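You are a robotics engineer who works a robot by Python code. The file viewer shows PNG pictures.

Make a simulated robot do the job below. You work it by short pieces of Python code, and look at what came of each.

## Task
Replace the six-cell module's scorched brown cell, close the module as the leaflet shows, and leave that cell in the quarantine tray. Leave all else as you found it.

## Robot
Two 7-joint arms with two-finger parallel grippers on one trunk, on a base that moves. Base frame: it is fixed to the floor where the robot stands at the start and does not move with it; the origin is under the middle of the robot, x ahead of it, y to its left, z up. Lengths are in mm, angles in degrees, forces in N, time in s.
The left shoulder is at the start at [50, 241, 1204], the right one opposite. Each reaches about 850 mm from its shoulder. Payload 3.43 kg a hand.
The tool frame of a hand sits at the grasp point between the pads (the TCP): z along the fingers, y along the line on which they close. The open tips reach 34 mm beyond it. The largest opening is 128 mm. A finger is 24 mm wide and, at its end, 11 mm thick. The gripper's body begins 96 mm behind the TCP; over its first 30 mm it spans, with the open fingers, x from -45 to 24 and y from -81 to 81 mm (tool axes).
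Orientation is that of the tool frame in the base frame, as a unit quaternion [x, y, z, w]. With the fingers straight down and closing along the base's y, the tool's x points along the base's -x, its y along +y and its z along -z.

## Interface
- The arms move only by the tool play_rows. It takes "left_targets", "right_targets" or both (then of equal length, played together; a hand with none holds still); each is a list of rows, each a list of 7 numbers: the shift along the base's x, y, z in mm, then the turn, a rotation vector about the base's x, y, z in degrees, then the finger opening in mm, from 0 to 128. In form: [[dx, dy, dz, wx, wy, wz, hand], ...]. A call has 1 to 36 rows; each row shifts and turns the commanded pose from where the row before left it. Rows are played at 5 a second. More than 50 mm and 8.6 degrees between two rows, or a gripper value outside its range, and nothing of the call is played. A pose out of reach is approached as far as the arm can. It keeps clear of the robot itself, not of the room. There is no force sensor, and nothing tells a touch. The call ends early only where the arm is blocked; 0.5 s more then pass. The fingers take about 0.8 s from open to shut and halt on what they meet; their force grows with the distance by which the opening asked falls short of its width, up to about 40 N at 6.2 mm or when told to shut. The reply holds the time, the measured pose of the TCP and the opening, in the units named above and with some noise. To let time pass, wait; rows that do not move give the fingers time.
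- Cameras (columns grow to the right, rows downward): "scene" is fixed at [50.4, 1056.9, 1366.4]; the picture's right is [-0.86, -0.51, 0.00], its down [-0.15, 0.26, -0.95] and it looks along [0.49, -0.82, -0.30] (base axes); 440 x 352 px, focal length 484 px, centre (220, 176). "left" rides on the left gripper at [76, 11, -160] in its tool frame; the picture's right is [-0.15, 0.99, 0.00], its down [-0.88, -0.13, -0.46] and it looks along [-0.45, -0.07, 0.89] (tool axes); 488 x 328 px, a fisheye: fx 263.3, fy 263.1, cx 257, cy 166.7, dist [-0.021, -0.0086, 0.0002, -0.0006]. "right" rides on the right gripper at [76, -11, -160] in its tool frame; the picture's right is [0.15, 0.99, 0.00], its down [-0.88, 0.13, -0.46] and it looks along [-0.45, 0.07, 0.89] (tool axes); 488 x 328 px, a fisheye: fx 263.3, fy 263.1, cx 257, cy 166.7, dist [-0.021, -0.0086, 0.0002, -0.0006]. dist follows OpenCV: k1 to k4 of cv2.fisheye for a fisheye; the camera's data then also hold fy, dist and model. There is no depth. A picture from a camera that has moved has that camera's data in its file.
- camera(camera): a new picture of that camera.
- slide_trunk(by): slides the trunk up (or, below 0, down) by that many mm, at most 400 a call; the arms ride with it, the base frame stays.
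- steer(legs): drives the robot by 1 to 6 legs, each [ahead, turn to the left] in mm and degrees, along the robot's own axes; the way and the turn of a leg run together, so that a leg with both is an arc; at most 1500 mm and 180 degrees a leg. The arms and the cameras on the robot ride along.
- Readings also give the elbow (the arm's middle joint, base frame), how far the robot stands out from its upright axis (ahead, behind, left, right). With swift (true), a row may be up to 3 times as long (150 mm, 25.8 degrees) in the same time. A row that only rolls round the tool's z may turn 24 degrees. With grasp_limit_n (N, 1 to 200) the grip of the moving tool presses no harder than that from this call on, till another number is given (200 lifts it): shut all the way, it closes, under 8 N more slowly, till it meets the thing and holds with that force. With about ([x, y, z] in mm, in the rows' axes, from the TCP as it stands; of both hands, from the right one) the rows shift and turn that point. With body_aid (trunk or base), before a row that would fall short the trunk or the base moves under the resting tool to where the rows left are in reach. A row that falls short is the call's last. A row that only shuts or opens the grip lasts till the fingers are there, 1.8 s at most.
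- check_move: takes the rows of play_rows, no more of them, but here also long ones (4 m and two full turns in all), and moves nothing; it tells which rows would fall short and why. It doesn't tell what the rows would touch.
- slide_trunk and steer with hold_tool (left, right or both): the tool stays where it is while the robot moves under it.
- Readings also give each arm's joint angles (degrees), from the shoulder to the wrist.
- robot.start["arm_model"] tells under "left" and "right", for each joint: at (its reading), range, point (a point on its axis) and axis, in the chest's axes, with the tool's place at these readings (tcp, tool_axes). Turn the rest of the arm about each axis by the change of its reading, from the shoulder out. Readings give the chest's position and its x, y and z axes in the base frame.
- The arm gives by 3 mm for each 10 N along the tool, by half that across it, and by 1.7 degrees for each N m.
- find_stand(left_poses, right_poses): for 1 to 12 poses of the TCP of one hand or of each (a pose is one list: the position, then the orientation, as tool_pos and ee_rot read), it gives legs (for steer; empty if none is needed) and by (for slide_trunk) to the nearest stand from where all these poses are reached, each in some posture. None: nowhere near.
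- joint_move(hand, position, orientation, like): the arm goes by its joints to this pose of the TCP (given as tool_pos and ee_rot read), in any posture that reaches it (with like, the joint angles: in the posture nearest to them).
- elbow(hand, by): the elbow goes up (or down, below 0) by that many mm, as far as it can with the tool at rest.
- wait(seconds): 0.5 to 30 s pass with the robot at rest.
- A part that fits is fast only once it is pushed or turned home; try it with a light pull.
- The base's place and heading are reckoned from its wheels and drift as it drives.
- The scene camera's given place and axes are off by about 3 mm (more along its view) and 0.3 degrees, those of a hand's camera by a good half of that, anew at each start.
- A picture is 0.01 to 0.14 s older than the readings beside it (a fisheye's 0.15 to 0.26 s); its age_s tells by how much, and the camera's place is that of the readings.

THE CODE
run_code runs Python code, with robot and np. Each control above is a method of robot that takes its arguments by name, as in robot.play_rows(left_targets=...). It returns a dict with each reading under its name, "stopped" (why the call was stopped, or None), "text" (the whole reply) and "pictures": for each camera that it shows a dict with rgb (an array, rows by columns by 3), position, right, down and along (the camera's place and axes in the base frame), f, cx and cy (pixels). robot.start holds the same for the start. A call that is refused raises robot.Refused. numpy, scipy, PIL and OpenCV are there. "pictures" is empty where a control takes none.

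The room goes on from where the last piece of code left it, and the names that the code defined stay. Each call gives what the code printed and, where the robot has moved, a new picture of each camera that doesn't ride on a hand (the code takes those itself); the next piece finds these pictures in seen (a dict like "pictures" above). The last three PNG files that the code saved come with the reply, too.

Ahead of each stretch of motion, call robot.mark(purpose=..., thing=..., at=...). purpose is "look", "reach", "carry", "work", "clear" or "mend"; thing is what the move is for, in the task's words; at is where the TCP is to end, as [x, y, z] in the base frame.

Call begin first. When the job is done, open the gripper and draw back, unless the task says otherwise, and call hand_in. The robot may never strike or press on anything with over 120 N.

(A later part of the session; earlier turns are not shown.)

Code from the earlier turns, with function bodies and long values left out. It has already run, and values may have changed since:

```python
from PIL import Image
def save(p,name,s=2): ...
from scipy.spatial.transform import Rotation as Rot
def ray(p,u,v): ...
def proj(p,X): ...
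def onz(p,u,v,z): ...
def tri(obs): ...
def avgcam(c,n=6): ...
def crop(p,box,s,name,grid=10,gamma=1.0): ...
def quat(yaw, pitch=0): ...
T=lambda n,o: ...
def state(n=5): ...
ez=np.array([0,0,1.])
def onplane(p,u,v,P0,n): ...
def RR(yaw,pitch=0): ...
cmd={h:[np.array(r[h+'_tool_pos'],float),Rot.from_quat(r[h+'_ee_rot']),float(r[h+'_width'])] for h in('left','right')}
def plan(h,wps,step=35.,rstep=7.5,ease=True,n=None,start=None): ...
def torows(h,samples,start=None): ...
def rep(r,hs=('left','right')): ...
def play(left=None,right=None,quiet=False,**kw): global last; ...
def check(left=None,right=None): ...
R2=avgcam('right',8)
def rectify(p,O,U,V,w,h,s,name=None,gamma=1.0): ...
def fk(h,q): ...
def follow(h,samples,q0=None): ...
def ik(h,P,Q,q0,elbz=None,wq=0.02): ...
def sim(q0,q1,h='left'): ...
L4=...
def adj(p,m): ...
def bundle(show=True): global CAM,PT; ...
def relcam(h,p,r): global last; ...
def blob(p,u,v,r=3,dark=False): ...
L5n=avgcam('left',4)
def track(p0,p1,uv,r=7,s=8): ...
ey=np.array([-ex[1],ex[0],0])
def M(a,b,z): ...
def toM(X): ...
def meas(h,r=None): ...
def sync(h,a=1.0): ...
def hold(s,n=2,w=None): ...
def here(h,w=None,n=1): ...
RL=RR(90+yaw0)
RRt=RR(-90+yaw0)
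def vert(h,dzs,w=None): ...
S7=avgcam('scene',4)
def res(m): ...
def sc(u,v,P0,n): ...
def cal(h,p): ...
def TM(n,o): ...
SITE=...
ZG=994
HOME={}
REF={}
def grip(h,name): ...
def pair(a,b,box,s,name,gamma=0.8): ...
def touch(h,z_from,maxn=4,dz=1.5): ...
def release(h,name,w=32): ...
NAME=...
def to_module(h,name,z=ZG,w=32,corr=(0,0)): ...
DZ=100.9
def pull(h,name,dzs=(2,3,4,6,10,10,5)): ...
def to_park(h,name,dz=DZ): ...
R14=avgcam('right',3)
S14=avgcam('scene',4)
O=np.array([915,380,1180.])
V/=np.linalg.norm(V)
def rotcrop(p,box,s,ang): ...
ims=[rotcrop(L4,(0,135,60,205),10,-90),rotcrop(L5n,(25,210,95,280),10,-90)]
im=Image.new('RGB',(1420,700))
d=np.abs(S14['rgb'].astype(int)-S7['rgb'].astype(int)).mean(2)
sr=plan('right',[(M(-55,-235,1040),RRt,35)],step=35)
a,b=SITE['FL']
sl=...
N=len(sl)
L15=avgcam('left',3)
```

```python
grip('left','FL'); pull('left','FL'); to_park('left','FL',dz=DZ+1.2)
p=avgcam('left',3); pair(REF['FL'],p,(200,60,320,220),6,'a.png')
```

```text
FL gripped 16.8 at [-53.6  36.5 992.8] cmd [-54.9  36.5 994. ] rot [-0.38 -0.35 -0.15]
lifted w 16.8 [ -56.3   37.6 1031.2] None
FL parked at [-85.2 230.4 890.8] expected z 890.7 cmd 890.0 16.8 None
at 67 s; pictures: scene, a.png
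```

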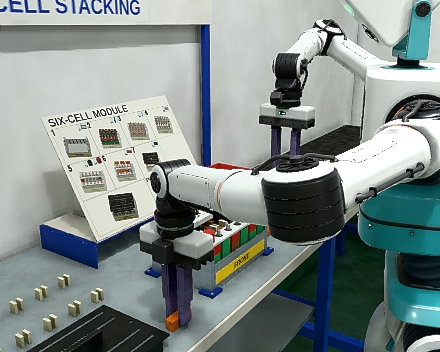

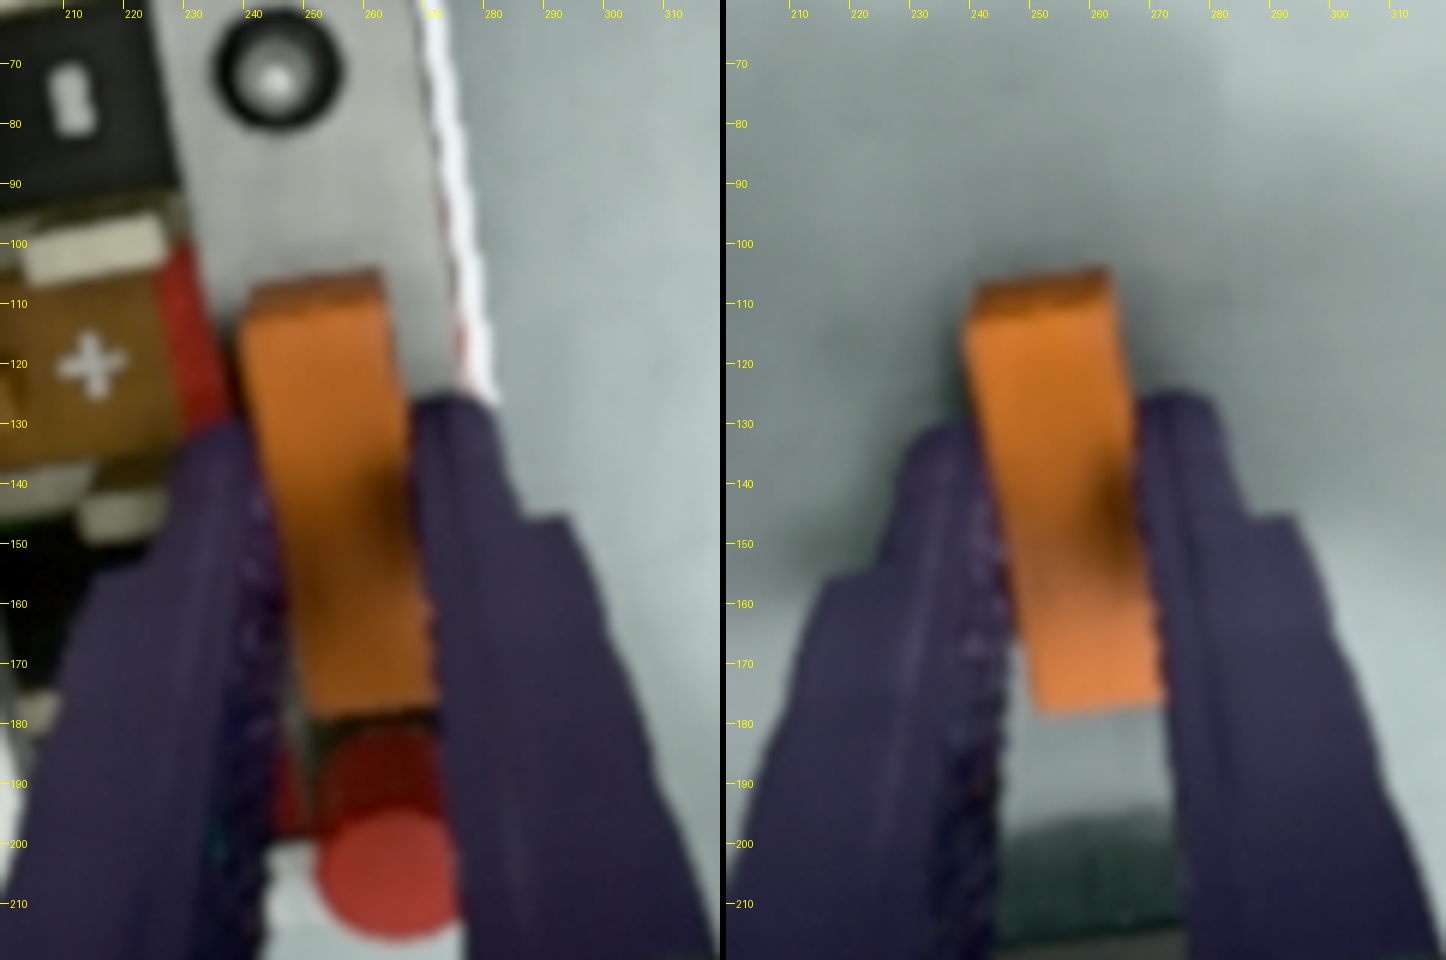

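```python
release('left','FL')
to_module('left','BL',corr=(0.5,0))
p0=avgcam('left',3)
grip('left','BL'); pull('left','BL'); to_park('left','BL',dz=DZ+1.2)
p=avgcam('left',3); pair(REF['BL'],p,(200,60,320,220),6,'a.png'); crop(p0,(180,50,340,225),5,'b.png')
```

```text
BL at [ 55.8  73.2 992.6] None
BL gripped 17.1 at [ 56.2  73.3 992.6] cmd [ 56.6  73.  994. ] rot [-0.37 -0.07 -0.25]
lifted w 17.1 [  54.    74.4 1033.7] None
BL parked at [-30.4 231.1 891.6] expected z 890.5 cmd 889.8 17.1 None
at 76 s; pictures: scene, a.png, b.png
```

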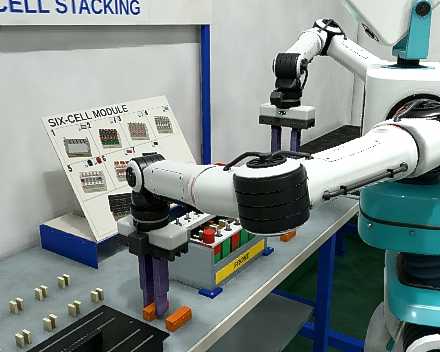

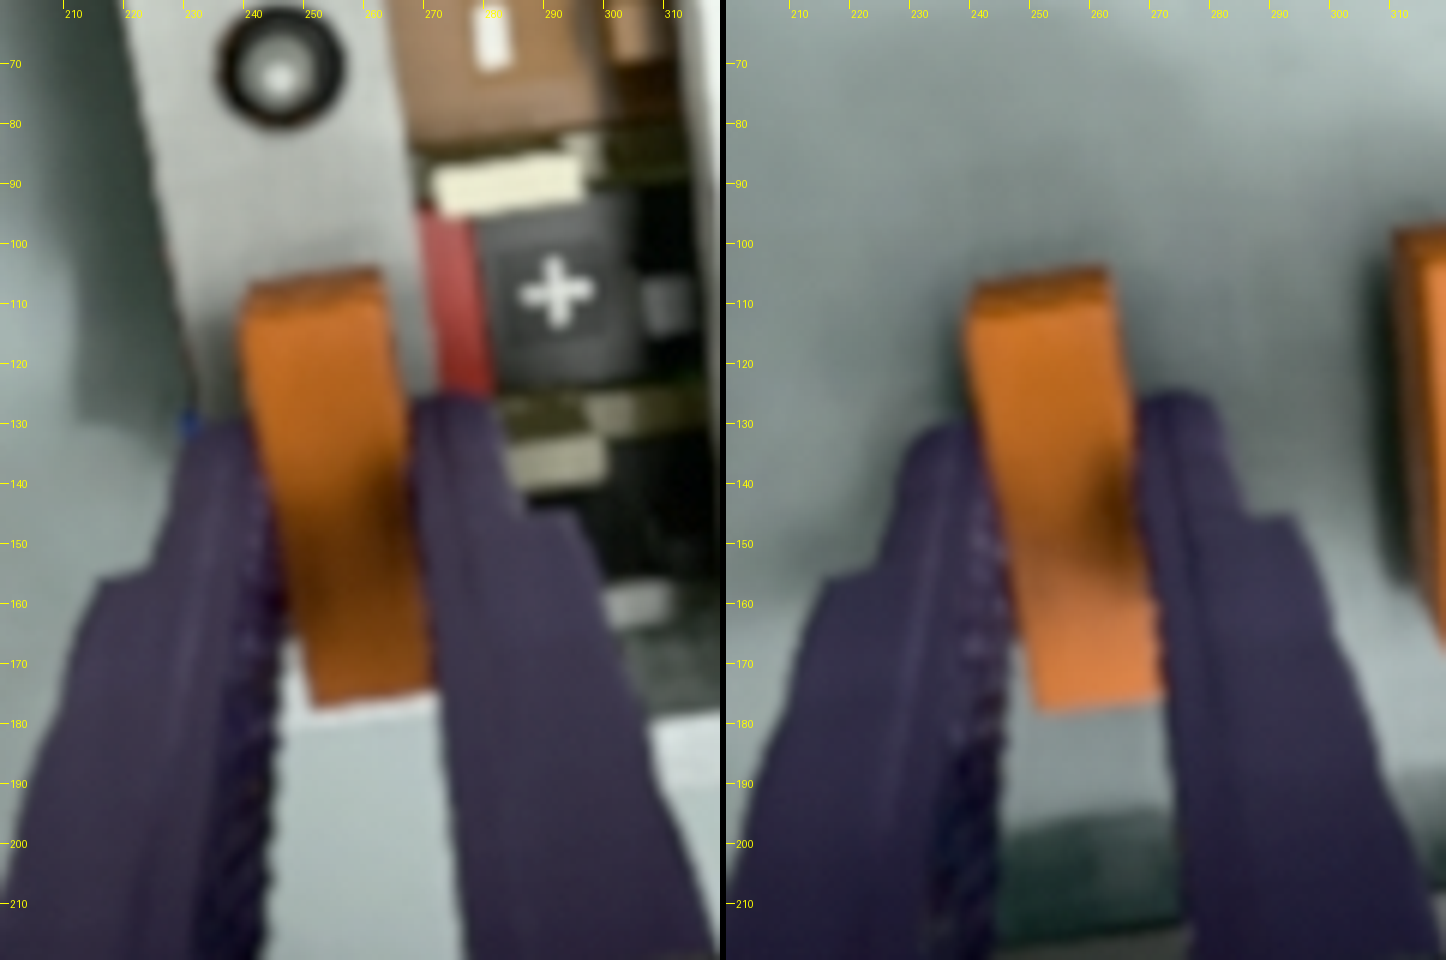

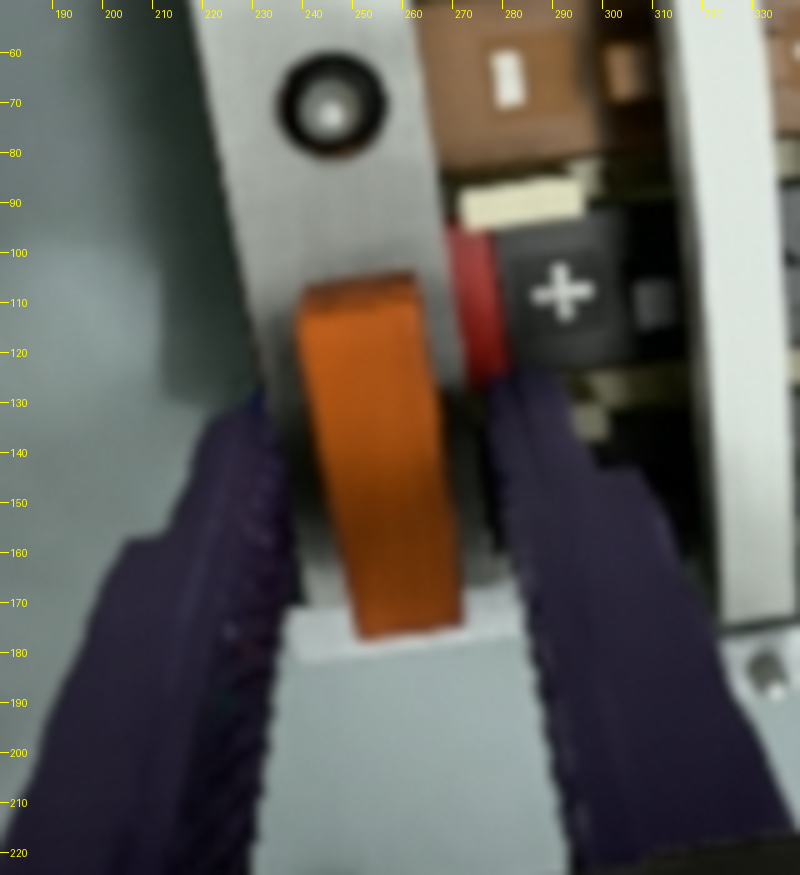

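```python
release('left','BL')
to_module('left','capR',z=991,w=34,corr=(0.8,0))
p0=avgcam('left',3)
grip('left','capR')
robot.mark(purpose='work',thing=NAME['capR'],at=(cmd['left'][0]+ez*40).round().tolist())
r=play(left=vert('left',[2,3,3,0,0])); print(toM(meas('left')[0]))
p=avgcam('left',3); pair(REF['capR'],p,(200,60,320,220),6,'a.png'); crop(p0,(180,50,340,225),5,'b.png')
```

```text
capR at [-55.7  91.3 989.3] None
capR gripped 22.4 at [-53.5  91.9 988.8] cmd [-54.1  91.3 991. ] rot [-0.25 -0.37 -0.16]
left pos [532.2, 304.1, 988.7] err [  1.1   0.4 -10.3] rot err [-0.3  0.  -0.2] w 22.4 j [91, 46, -87, 111, -88, 93, -42]
t 81.7 stopped None chest z 1203.8
[-53.2  91.5 988.9]
at 82 s; pictures: scene, a.png, b.png
```

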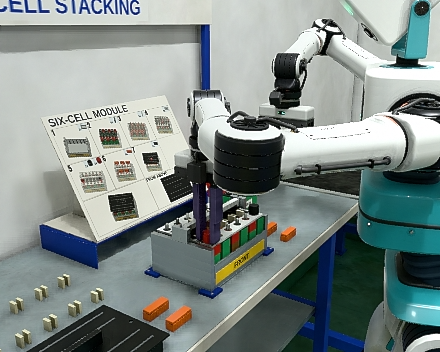

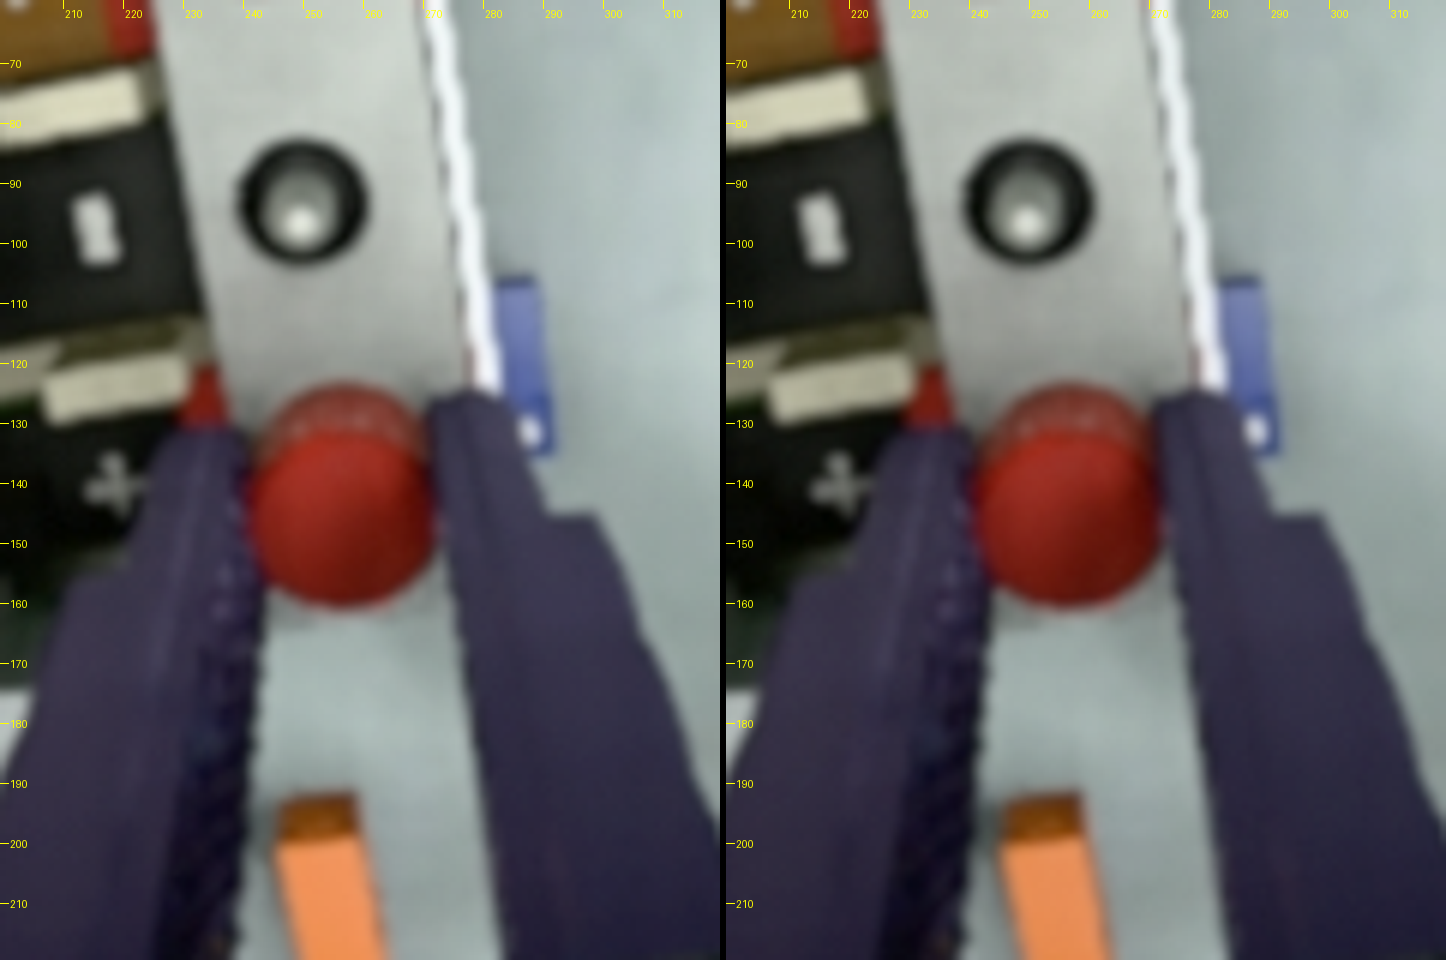

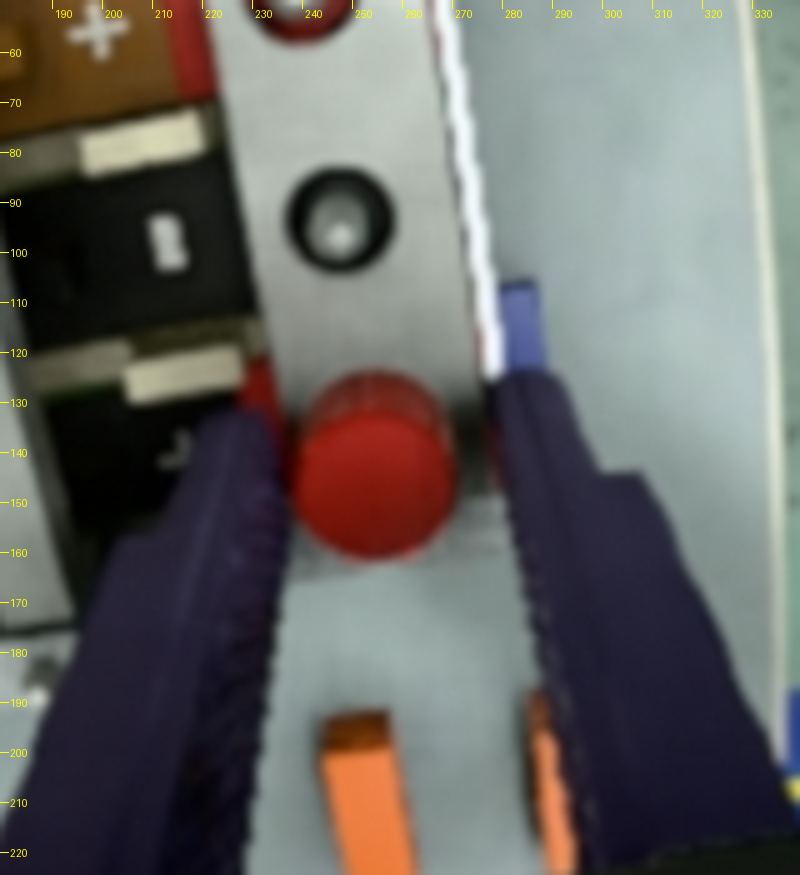

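```python
for i in range(2):
    r=play(left=vert('left',[2.5,0,0])); z=meas('left')[0][2]; print(toM(meas('left')[0]))
    if z>990.5: break
p=avgcam('left',3); pair(REF['capR'],p,(200,60,320,220),6,'a.png')
```

```text
left pos [532.3, 304.1, 988.7] err [  1.2   0.4 -12.8] rot err [-0.2 -0.1 -0.2] w 22.4 j [91, 46, -87, 111, -88, 93, -42]
t 82.4 stopped None chest z 1204.9
[-53.7  92.4 989.7]
left pos [532.3, 304.1, 988.7] err [  1.2   0.4 -15.3] rot err [-0.3  0.  -0.2] w 22.4 j [91, 46, -87, 111, -88, 93, -42]
t 83.1 stopped None chest z 1204.9
[-53.8  92.3 989.6]
at 83 s; pictures: scene, a.png
```

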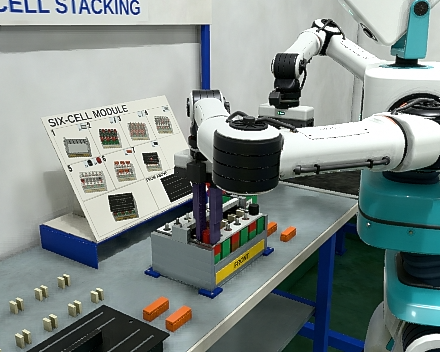

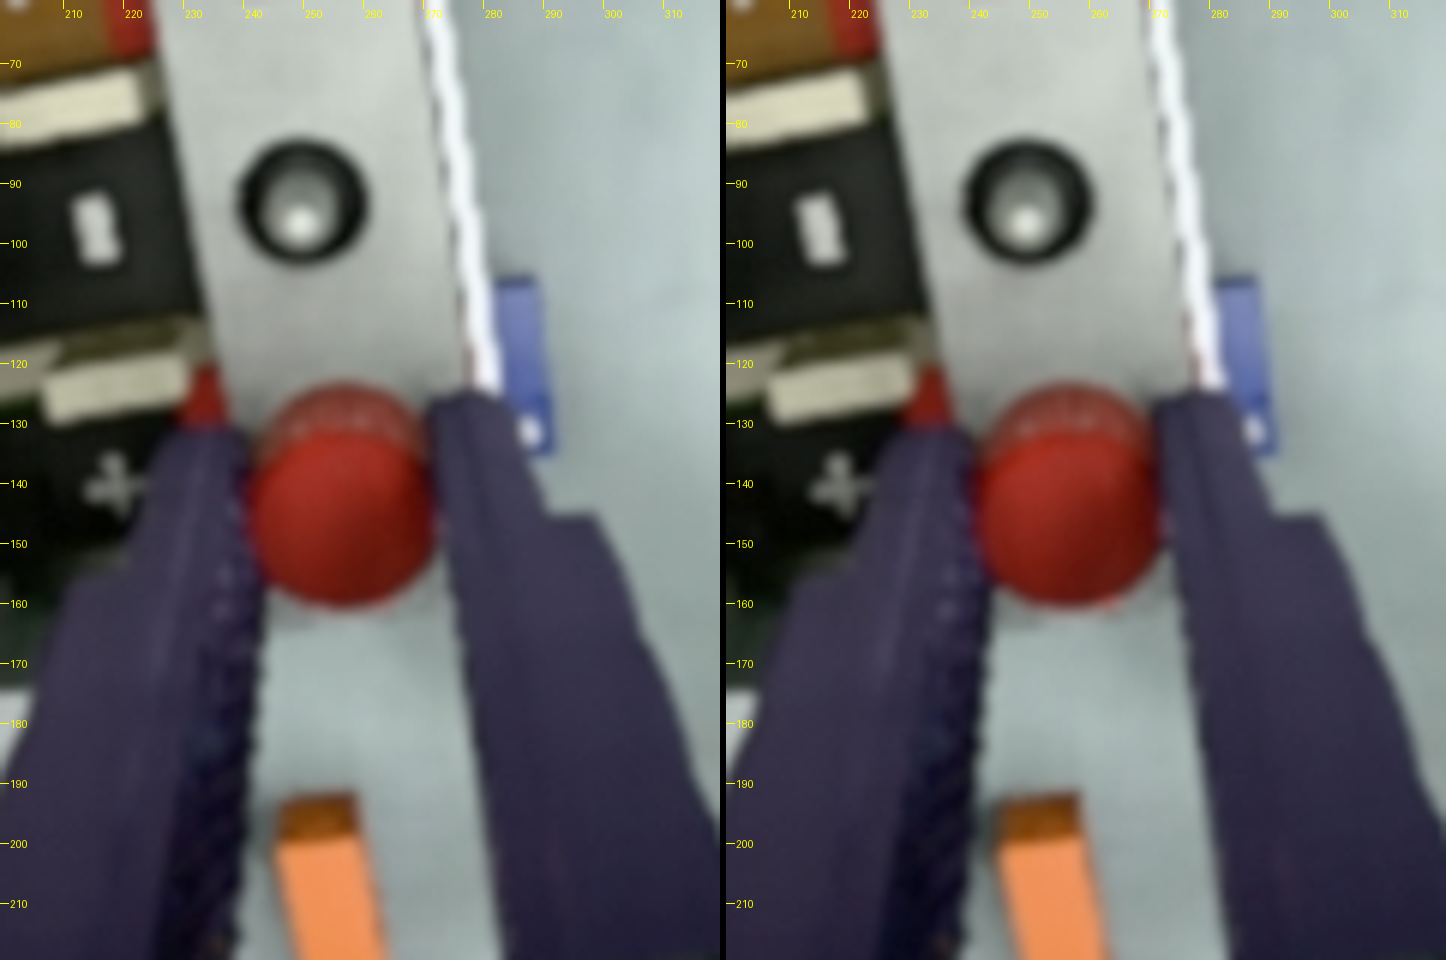

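```python
def twist(h,angs,dz=0):
    p,Q,W=cmd[h]; A=np.cumsum(angs); 
    return [(p+ez*dz*a/max(abs(A[-1]),1e-9)*np.sign(A[-1]),Rot.from_euler('z',a,degrees=True)*Q,W) for a in A]
robot.mark(purpose='work',thing=NAME['capR'],at=HOME['capR'][0].round().tolist())
p,Q,W=cmd['left']
s=[(p-ez*6,Q,0),(p-ez*11,Q,0)]+[(p-ez*11,Rot.from_euler('z',a,degrees=True)*Q,0) for a in (3,8,14,20,20,20)]
r=play(left=s); print(toM(meas('left')[0]))
p=avgcam('left',3); pair(REF['capR'],p,(200,60,320,220),6,'a.png')
```

```text
left pos [531.4, 303.6, 989.0] err [ 0.3 -0.1 -4. ] rot err [-0.3  0.  -0.3] w 22.4 j [91, 46, -87, 111, -88, 93, -22]
t 84.8 stopped None chest z 1203.4
[-53.9  91.5 989.2]
at 85 s; pictures: scene, a.png
```

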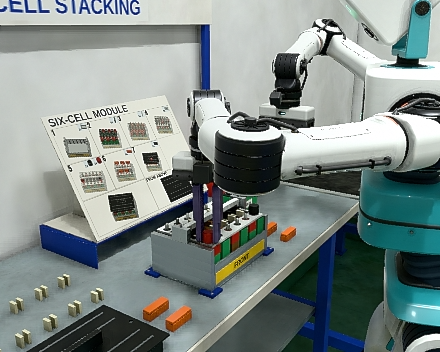

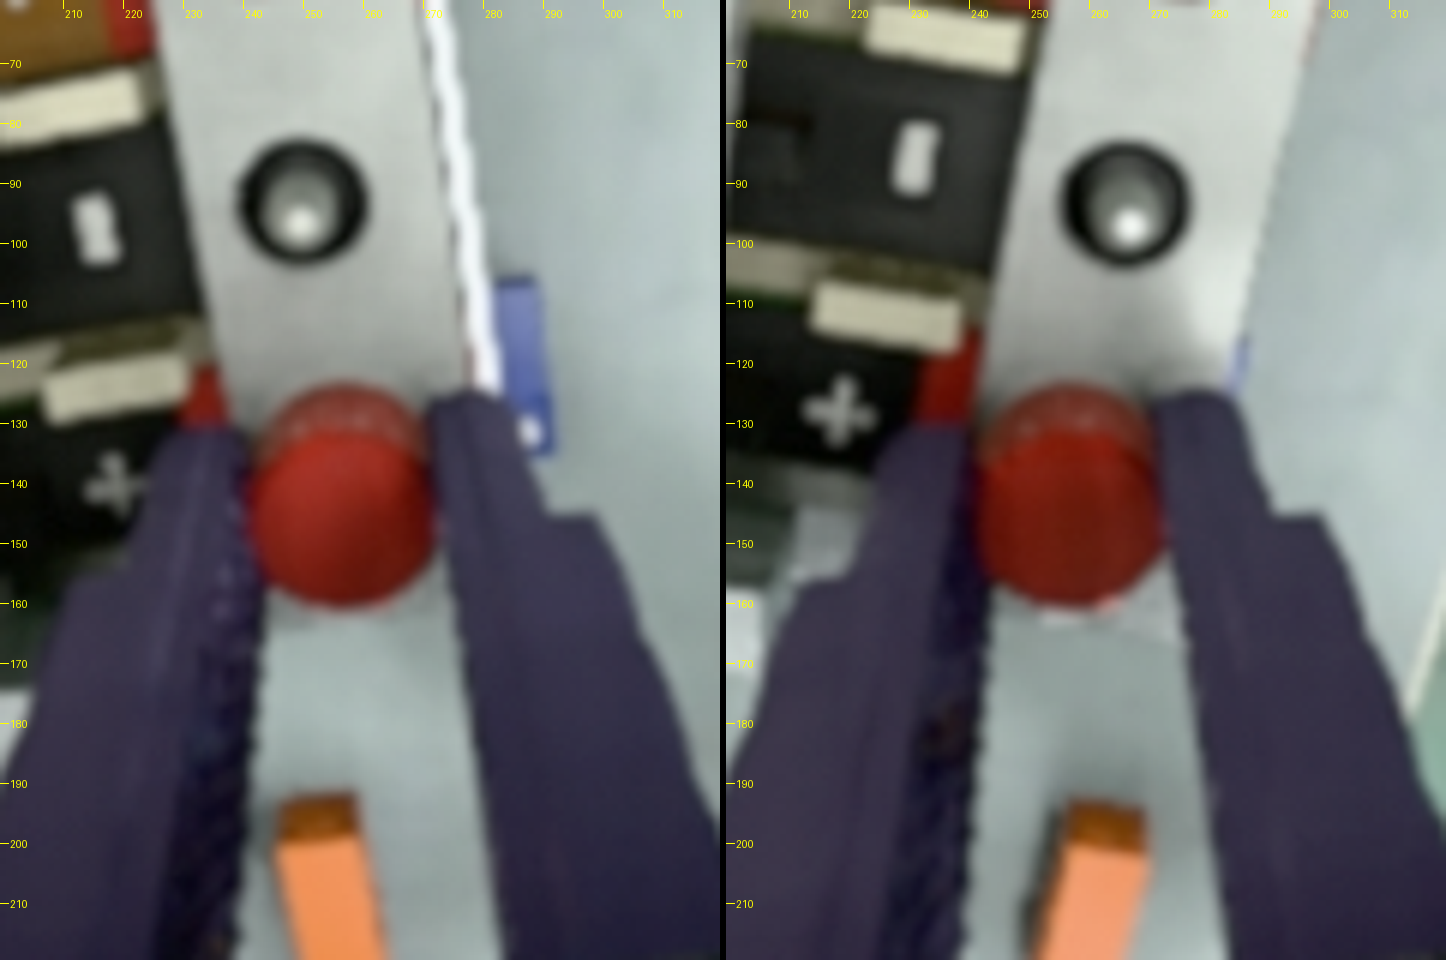

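```python
for angs in ([10,13,12,0,0],[10,13,12,0,0]):
    r=play(left=twist('left',angs)); z=meas('left')[0][2]; print(toM(meas('left')[0]))
    if z>991: break
p=avgcam('left',3); pair(REF['capR'],p,(200,60,320,220),6,'a.png')
```

```text
left pos [530.1, 302.5, 989.6] err [-1.  -1.2 -3.4] rot err [-0.3 -0.1 -0. ] w 22.4 j [91, 46, -88, 112, -88, 92, 13]
t 85.9 stopped None chest z 1206.7
[-55.2  90.3 990. ]
left pos [528.7, 301.9, 989.6] err [-2.4 -1.8 -3.4] rot err [-0.1 -0.2 -0.3] w 22.4 j [91, 46, -87, 112, -88, 93, 48]
t 87.0 stopped None chest z 1206.8
[-56.3  89.5 990. ]
at 87 s; pictures: scene, a.png
```

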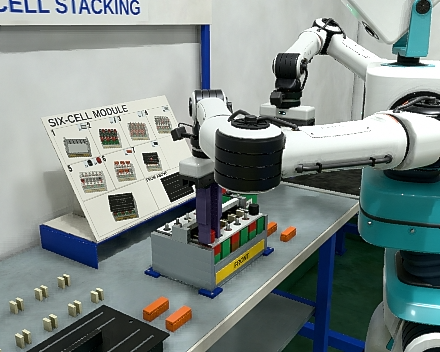

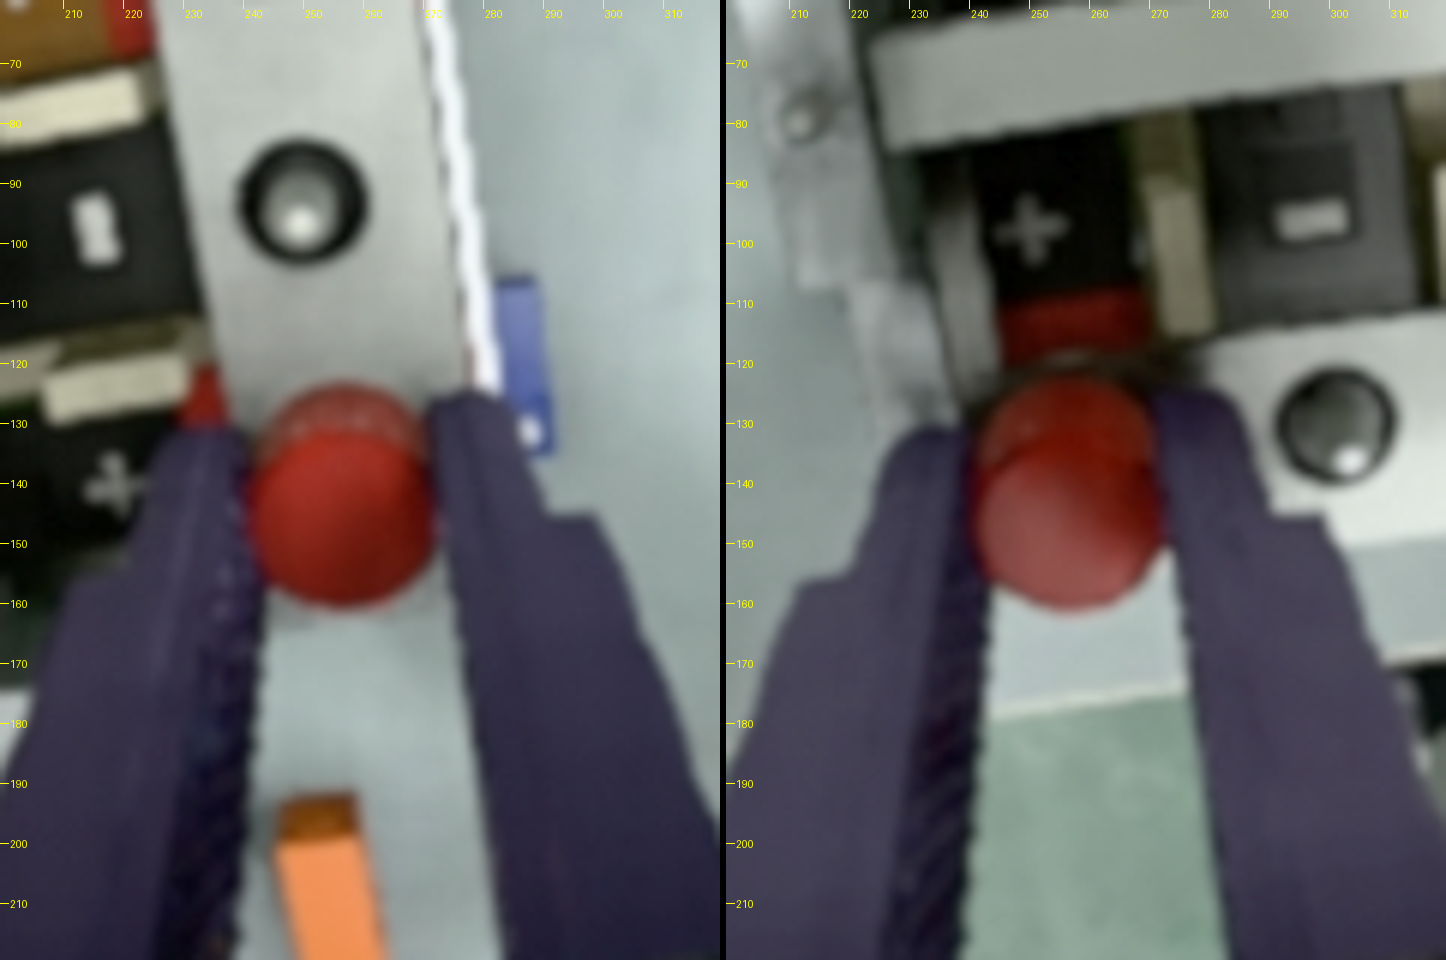

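```python
p,Q,W=cmd['left']; pc=M(-56.2,89.5,p[2])
r=play(left=[(pc+ez*dz,Q,0) for dz in (2,4,5.5,5.5,5.5)]); print(toM(meas('left')[0]))
L16=avgcam('left',3); pair(REF['capR'],L16,(200,60,320,220),6,'a.png')
S16=avgcam('scene',6); crop(S16,(175,205,245,255),16,'b.png',gamma=0.8,grid=5)
```

```text
left pos [528.7, 301.9, 989.6] err [-0.2 -0.1 -8.9] rot err [-0.1 -0.1 -0.4] w 22.4 j [91, 46, -87, 112, -88, 93, 48]
t 88.1 stopped None chest z 1206.2
[-56.6  89.2 989.8]
at 88 s; pictures: scene, a.png, b.png
```

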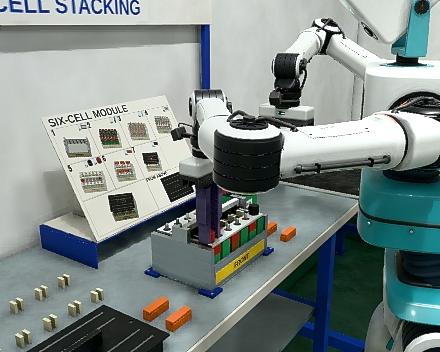

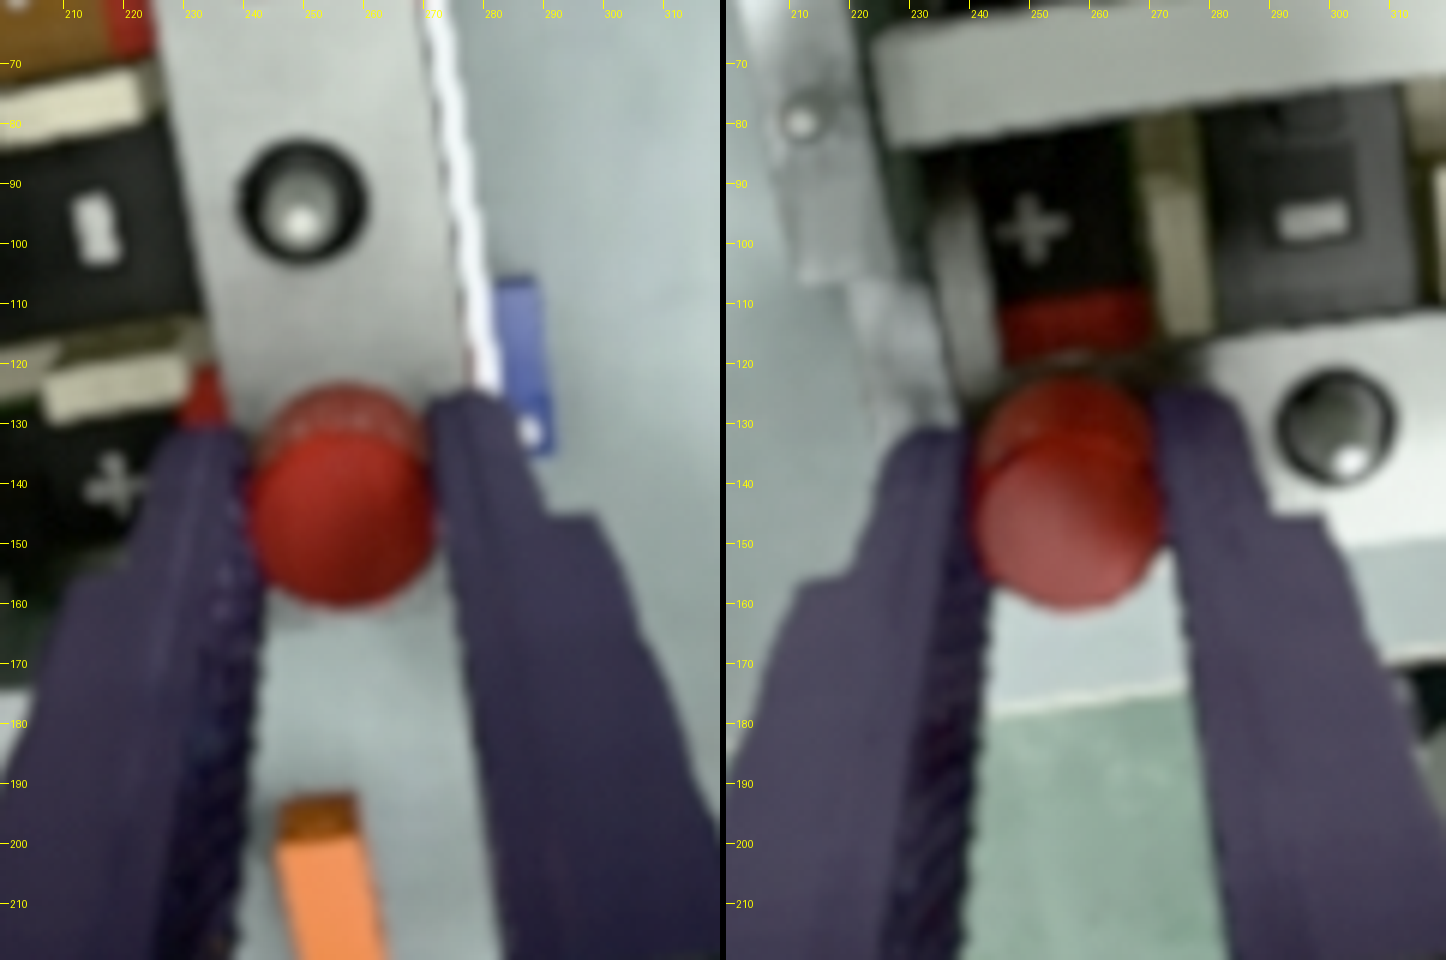

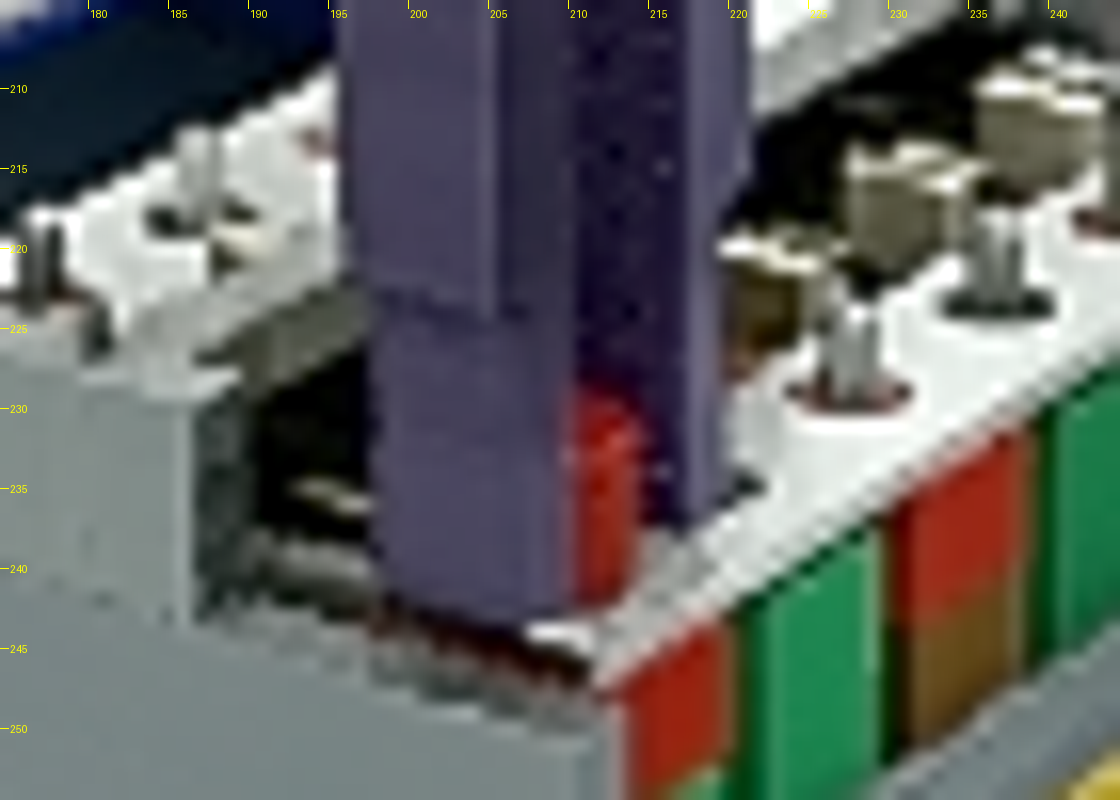

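```python
CAPC={'capR':np.array([-53.9,89.4])}
def yawof(Q): 
    x=Q.apply([-1,0,0]); return np.degrees(np.arctan2(x[1],x[0]))
def roll(p,Q,W,total,step=22.):
    n=int(np.ceil(abs(total)/step))+1; wt=np.ones(n); 
    if n>2: wt[0]=wt[-1]=.5
    A=np.cumsum(wt)/wt.sum()*total
    return [(p,Rot.from_euler('z',a,degrees=True)*Q,W) for a in A]
robot.mark(purpose='work',thing=NAME['capR'],at=M(*CAPC['capR'],995).round().tolist())
p,Q,W=cmd['left']; p1=M(-56.2,89.5,991); p2=M(*CAPC['capR'],995.5)
s=[(p1+ez*2,Q,0),(p1,Q,0),(p1,Q,31),(p1,Q,31),(p1,Q,31),(p2,Q,31)]+roll(p2,Q,31,-200)
check(left=s)
r=play(left=hold(s,2)); print(toM(meas('left')[0]),yawof(cmd['left'][1]))
L17=avgcam('left',3); save(L17,'left.png',3)
S17=avgcam('scene',6); crop(S17,(175,205,245,255),16,'b.png',gamma=0.8,grid=5)
```

```text
every row is in reach
left pos [531.3, 300.7, 995.0] err [ 0.1 -1.  -0.5] rot err [-0.2  0.  -0.5] w 30.4 j [90, 45, -85, 111, -88, 94, -152]
t 92.4 stopped None chest z 1205.1
[-54.1  88.7 995.2] -23.17000000000001
at 92 s; pictures: scene, left.png, b.png
```

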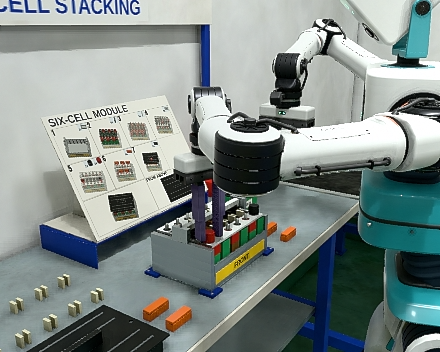

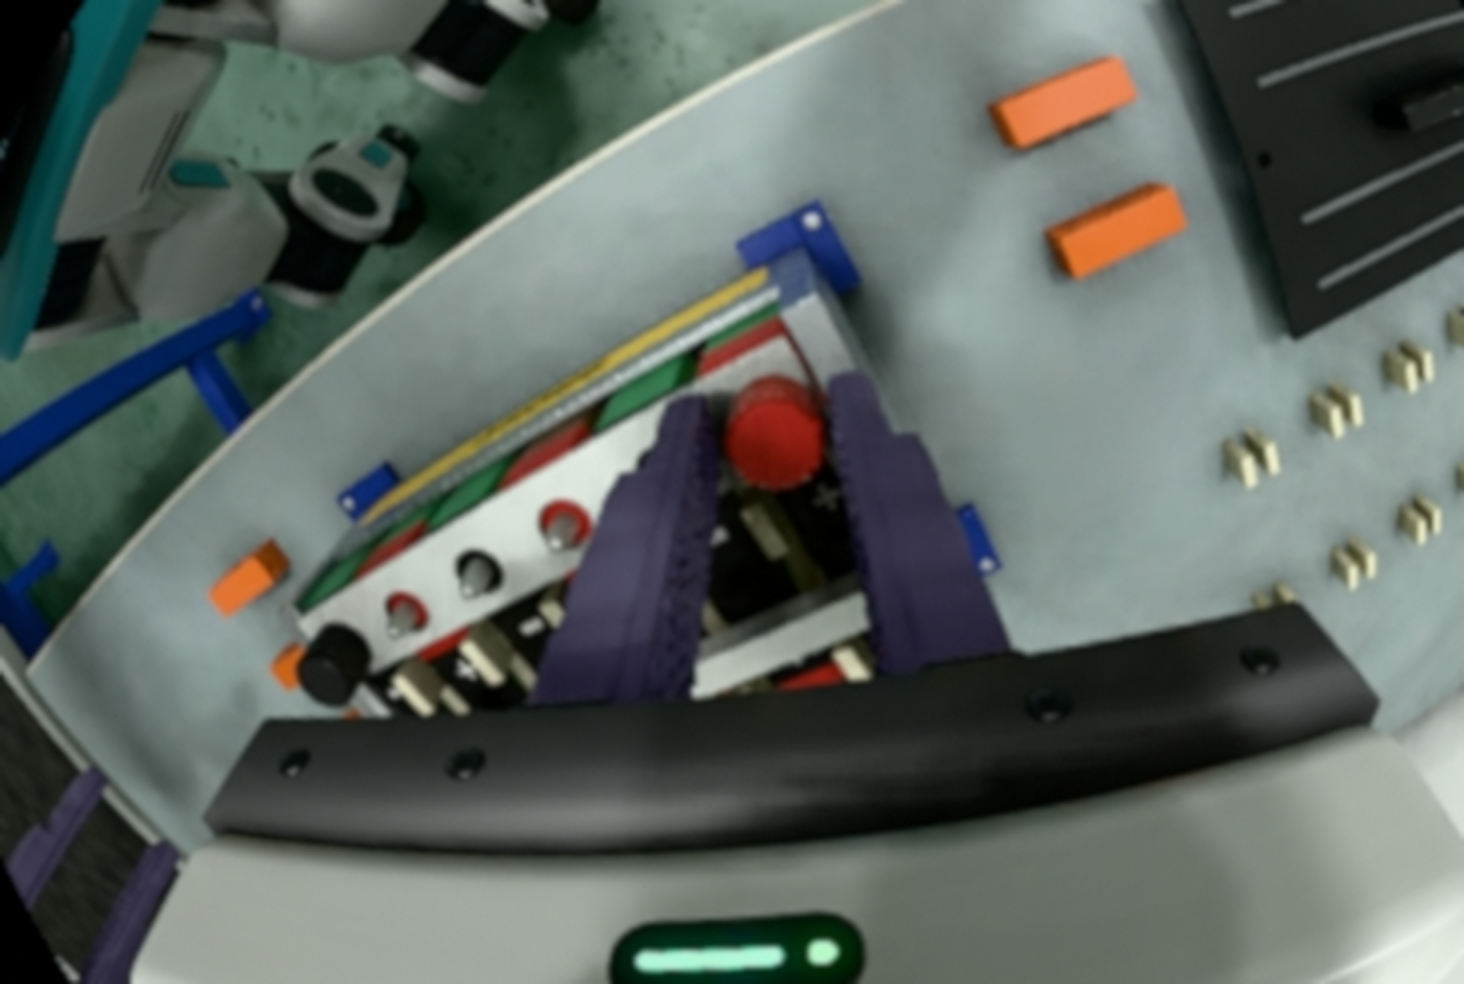

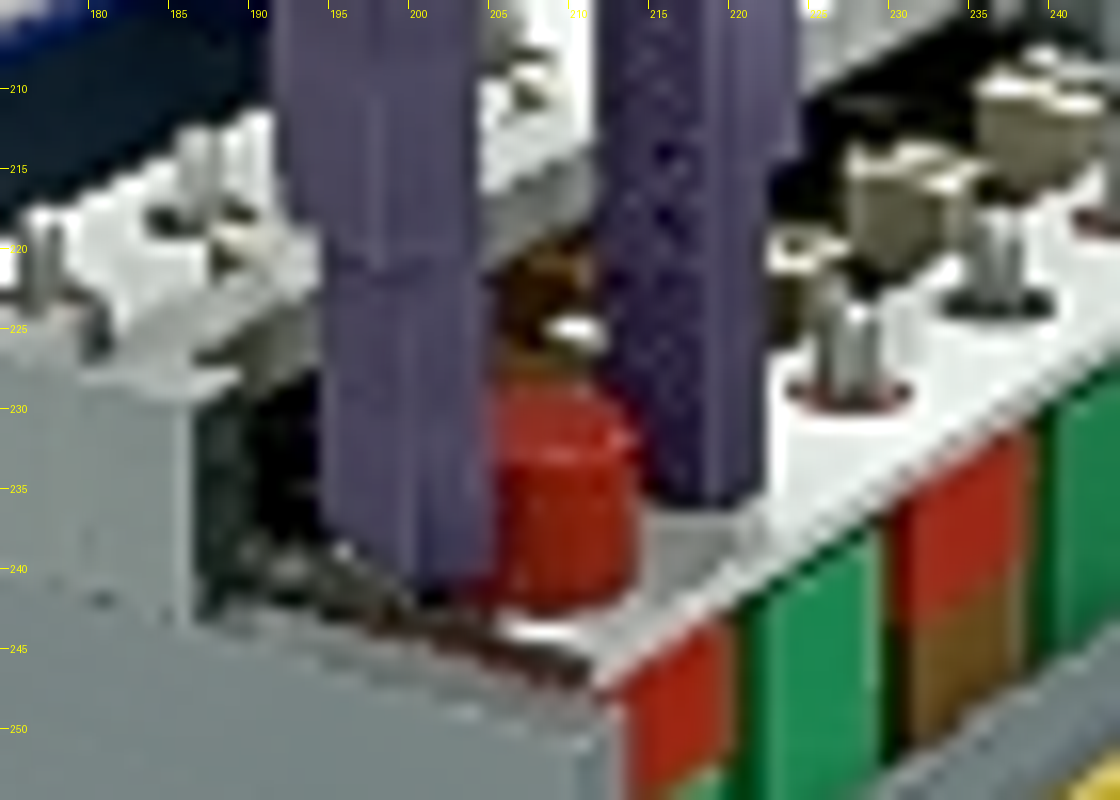

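```python
def redness(p): 
    a=p['rgb'].astype(float); return (a[...,0]-a[...,1])/(a.sum(2)+30)
for p in (S7,S14,S17): print(redness(p)[226:246,207:212].mean(1).round(2))
HOME['capR0']=HOME['capR']; REF['capR0']=REF['capR']
grip('left','capR'); z0=HOME['capR'][0][2]
p,Q,W=cmd['left']; tot=90
s=[(p+ez*2.5,Q,0)]
for k in range(5):
    p,Q,W=s[-1] if k==0 else cmd['left']
    s=(s if k==0 else [])+roll(p,Q,0,55)
    r=play(left=hold(s,1),quiet=True); tot+=55
    P_,Q_=meas('left'); print(tot,toM(P_),r['left_tool_pos'][2],'cmd',cmd['left'][0][2].round(1),'yaw err',round(yawof(Q_*cmd['left'][1].inv()*RR(0)),2),r['left_width'],r['left_joint angles'][6])
    if P_[2]>cmd['left'][0][2]-1.2: break
p=avgcam('left',3); pair(REF['capR'],p,(200,60,320,220),6,'a.png')
S18=avgcam('scene',6); crop(S18,(175,205,245,255),16,'b.png',gamma=0.8,grid=5)
```

```text
[0.05 0.11 0.28 0.33 0.49 0.56 0.62 0.56 0.43 0.52 0.55 0.54 0.54 0.56
 0.54 0.54 0.5  0.25 0.02 0.01]
[0.1  0.09 0.2  0.26 0.39 0.45 0.44 0.37 0.48 0.56 0.55 0.52 0.53 0.54
 0.53 0.52 0.45 0.19 0.01 0.01]
[0.12 0.1  0.22 0.28 0.41 0.45 0.47 0.39 0.59 0.6  0.55 0.55 0.55 0.55
 0.51 0.48 0.47 0.12 0.01 0.01]
capR gripped 22.9 at [-53.8  89.2 995.2] cmd [-53.9  89.4 995.5] rot [-0.09  0.04 -0.38]
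145 [-54.2  88.7 994.4] 995.1 cmd 998.0 yaw err -0.13 22.9 -96.6
200 [-53.1  88.9 994.8] 994.9 cmd 998.0 yaw err -0.01 22.9 -41.6
255 [-52.5  89.4 994.4] 994.2 cmd 998.0 yaw err -0.12 22.9 13.5
310 [-53.2  89.8 995.8] 995.9 cmd 998.0 yaw err 0.03 22.9 68.6
365 [-53.4  90.4 995.7] 996.0 cmd 998.0 yaw err 0.04 22.9 123.4
at 100 s; pictures: scene, a.png, b.png
```

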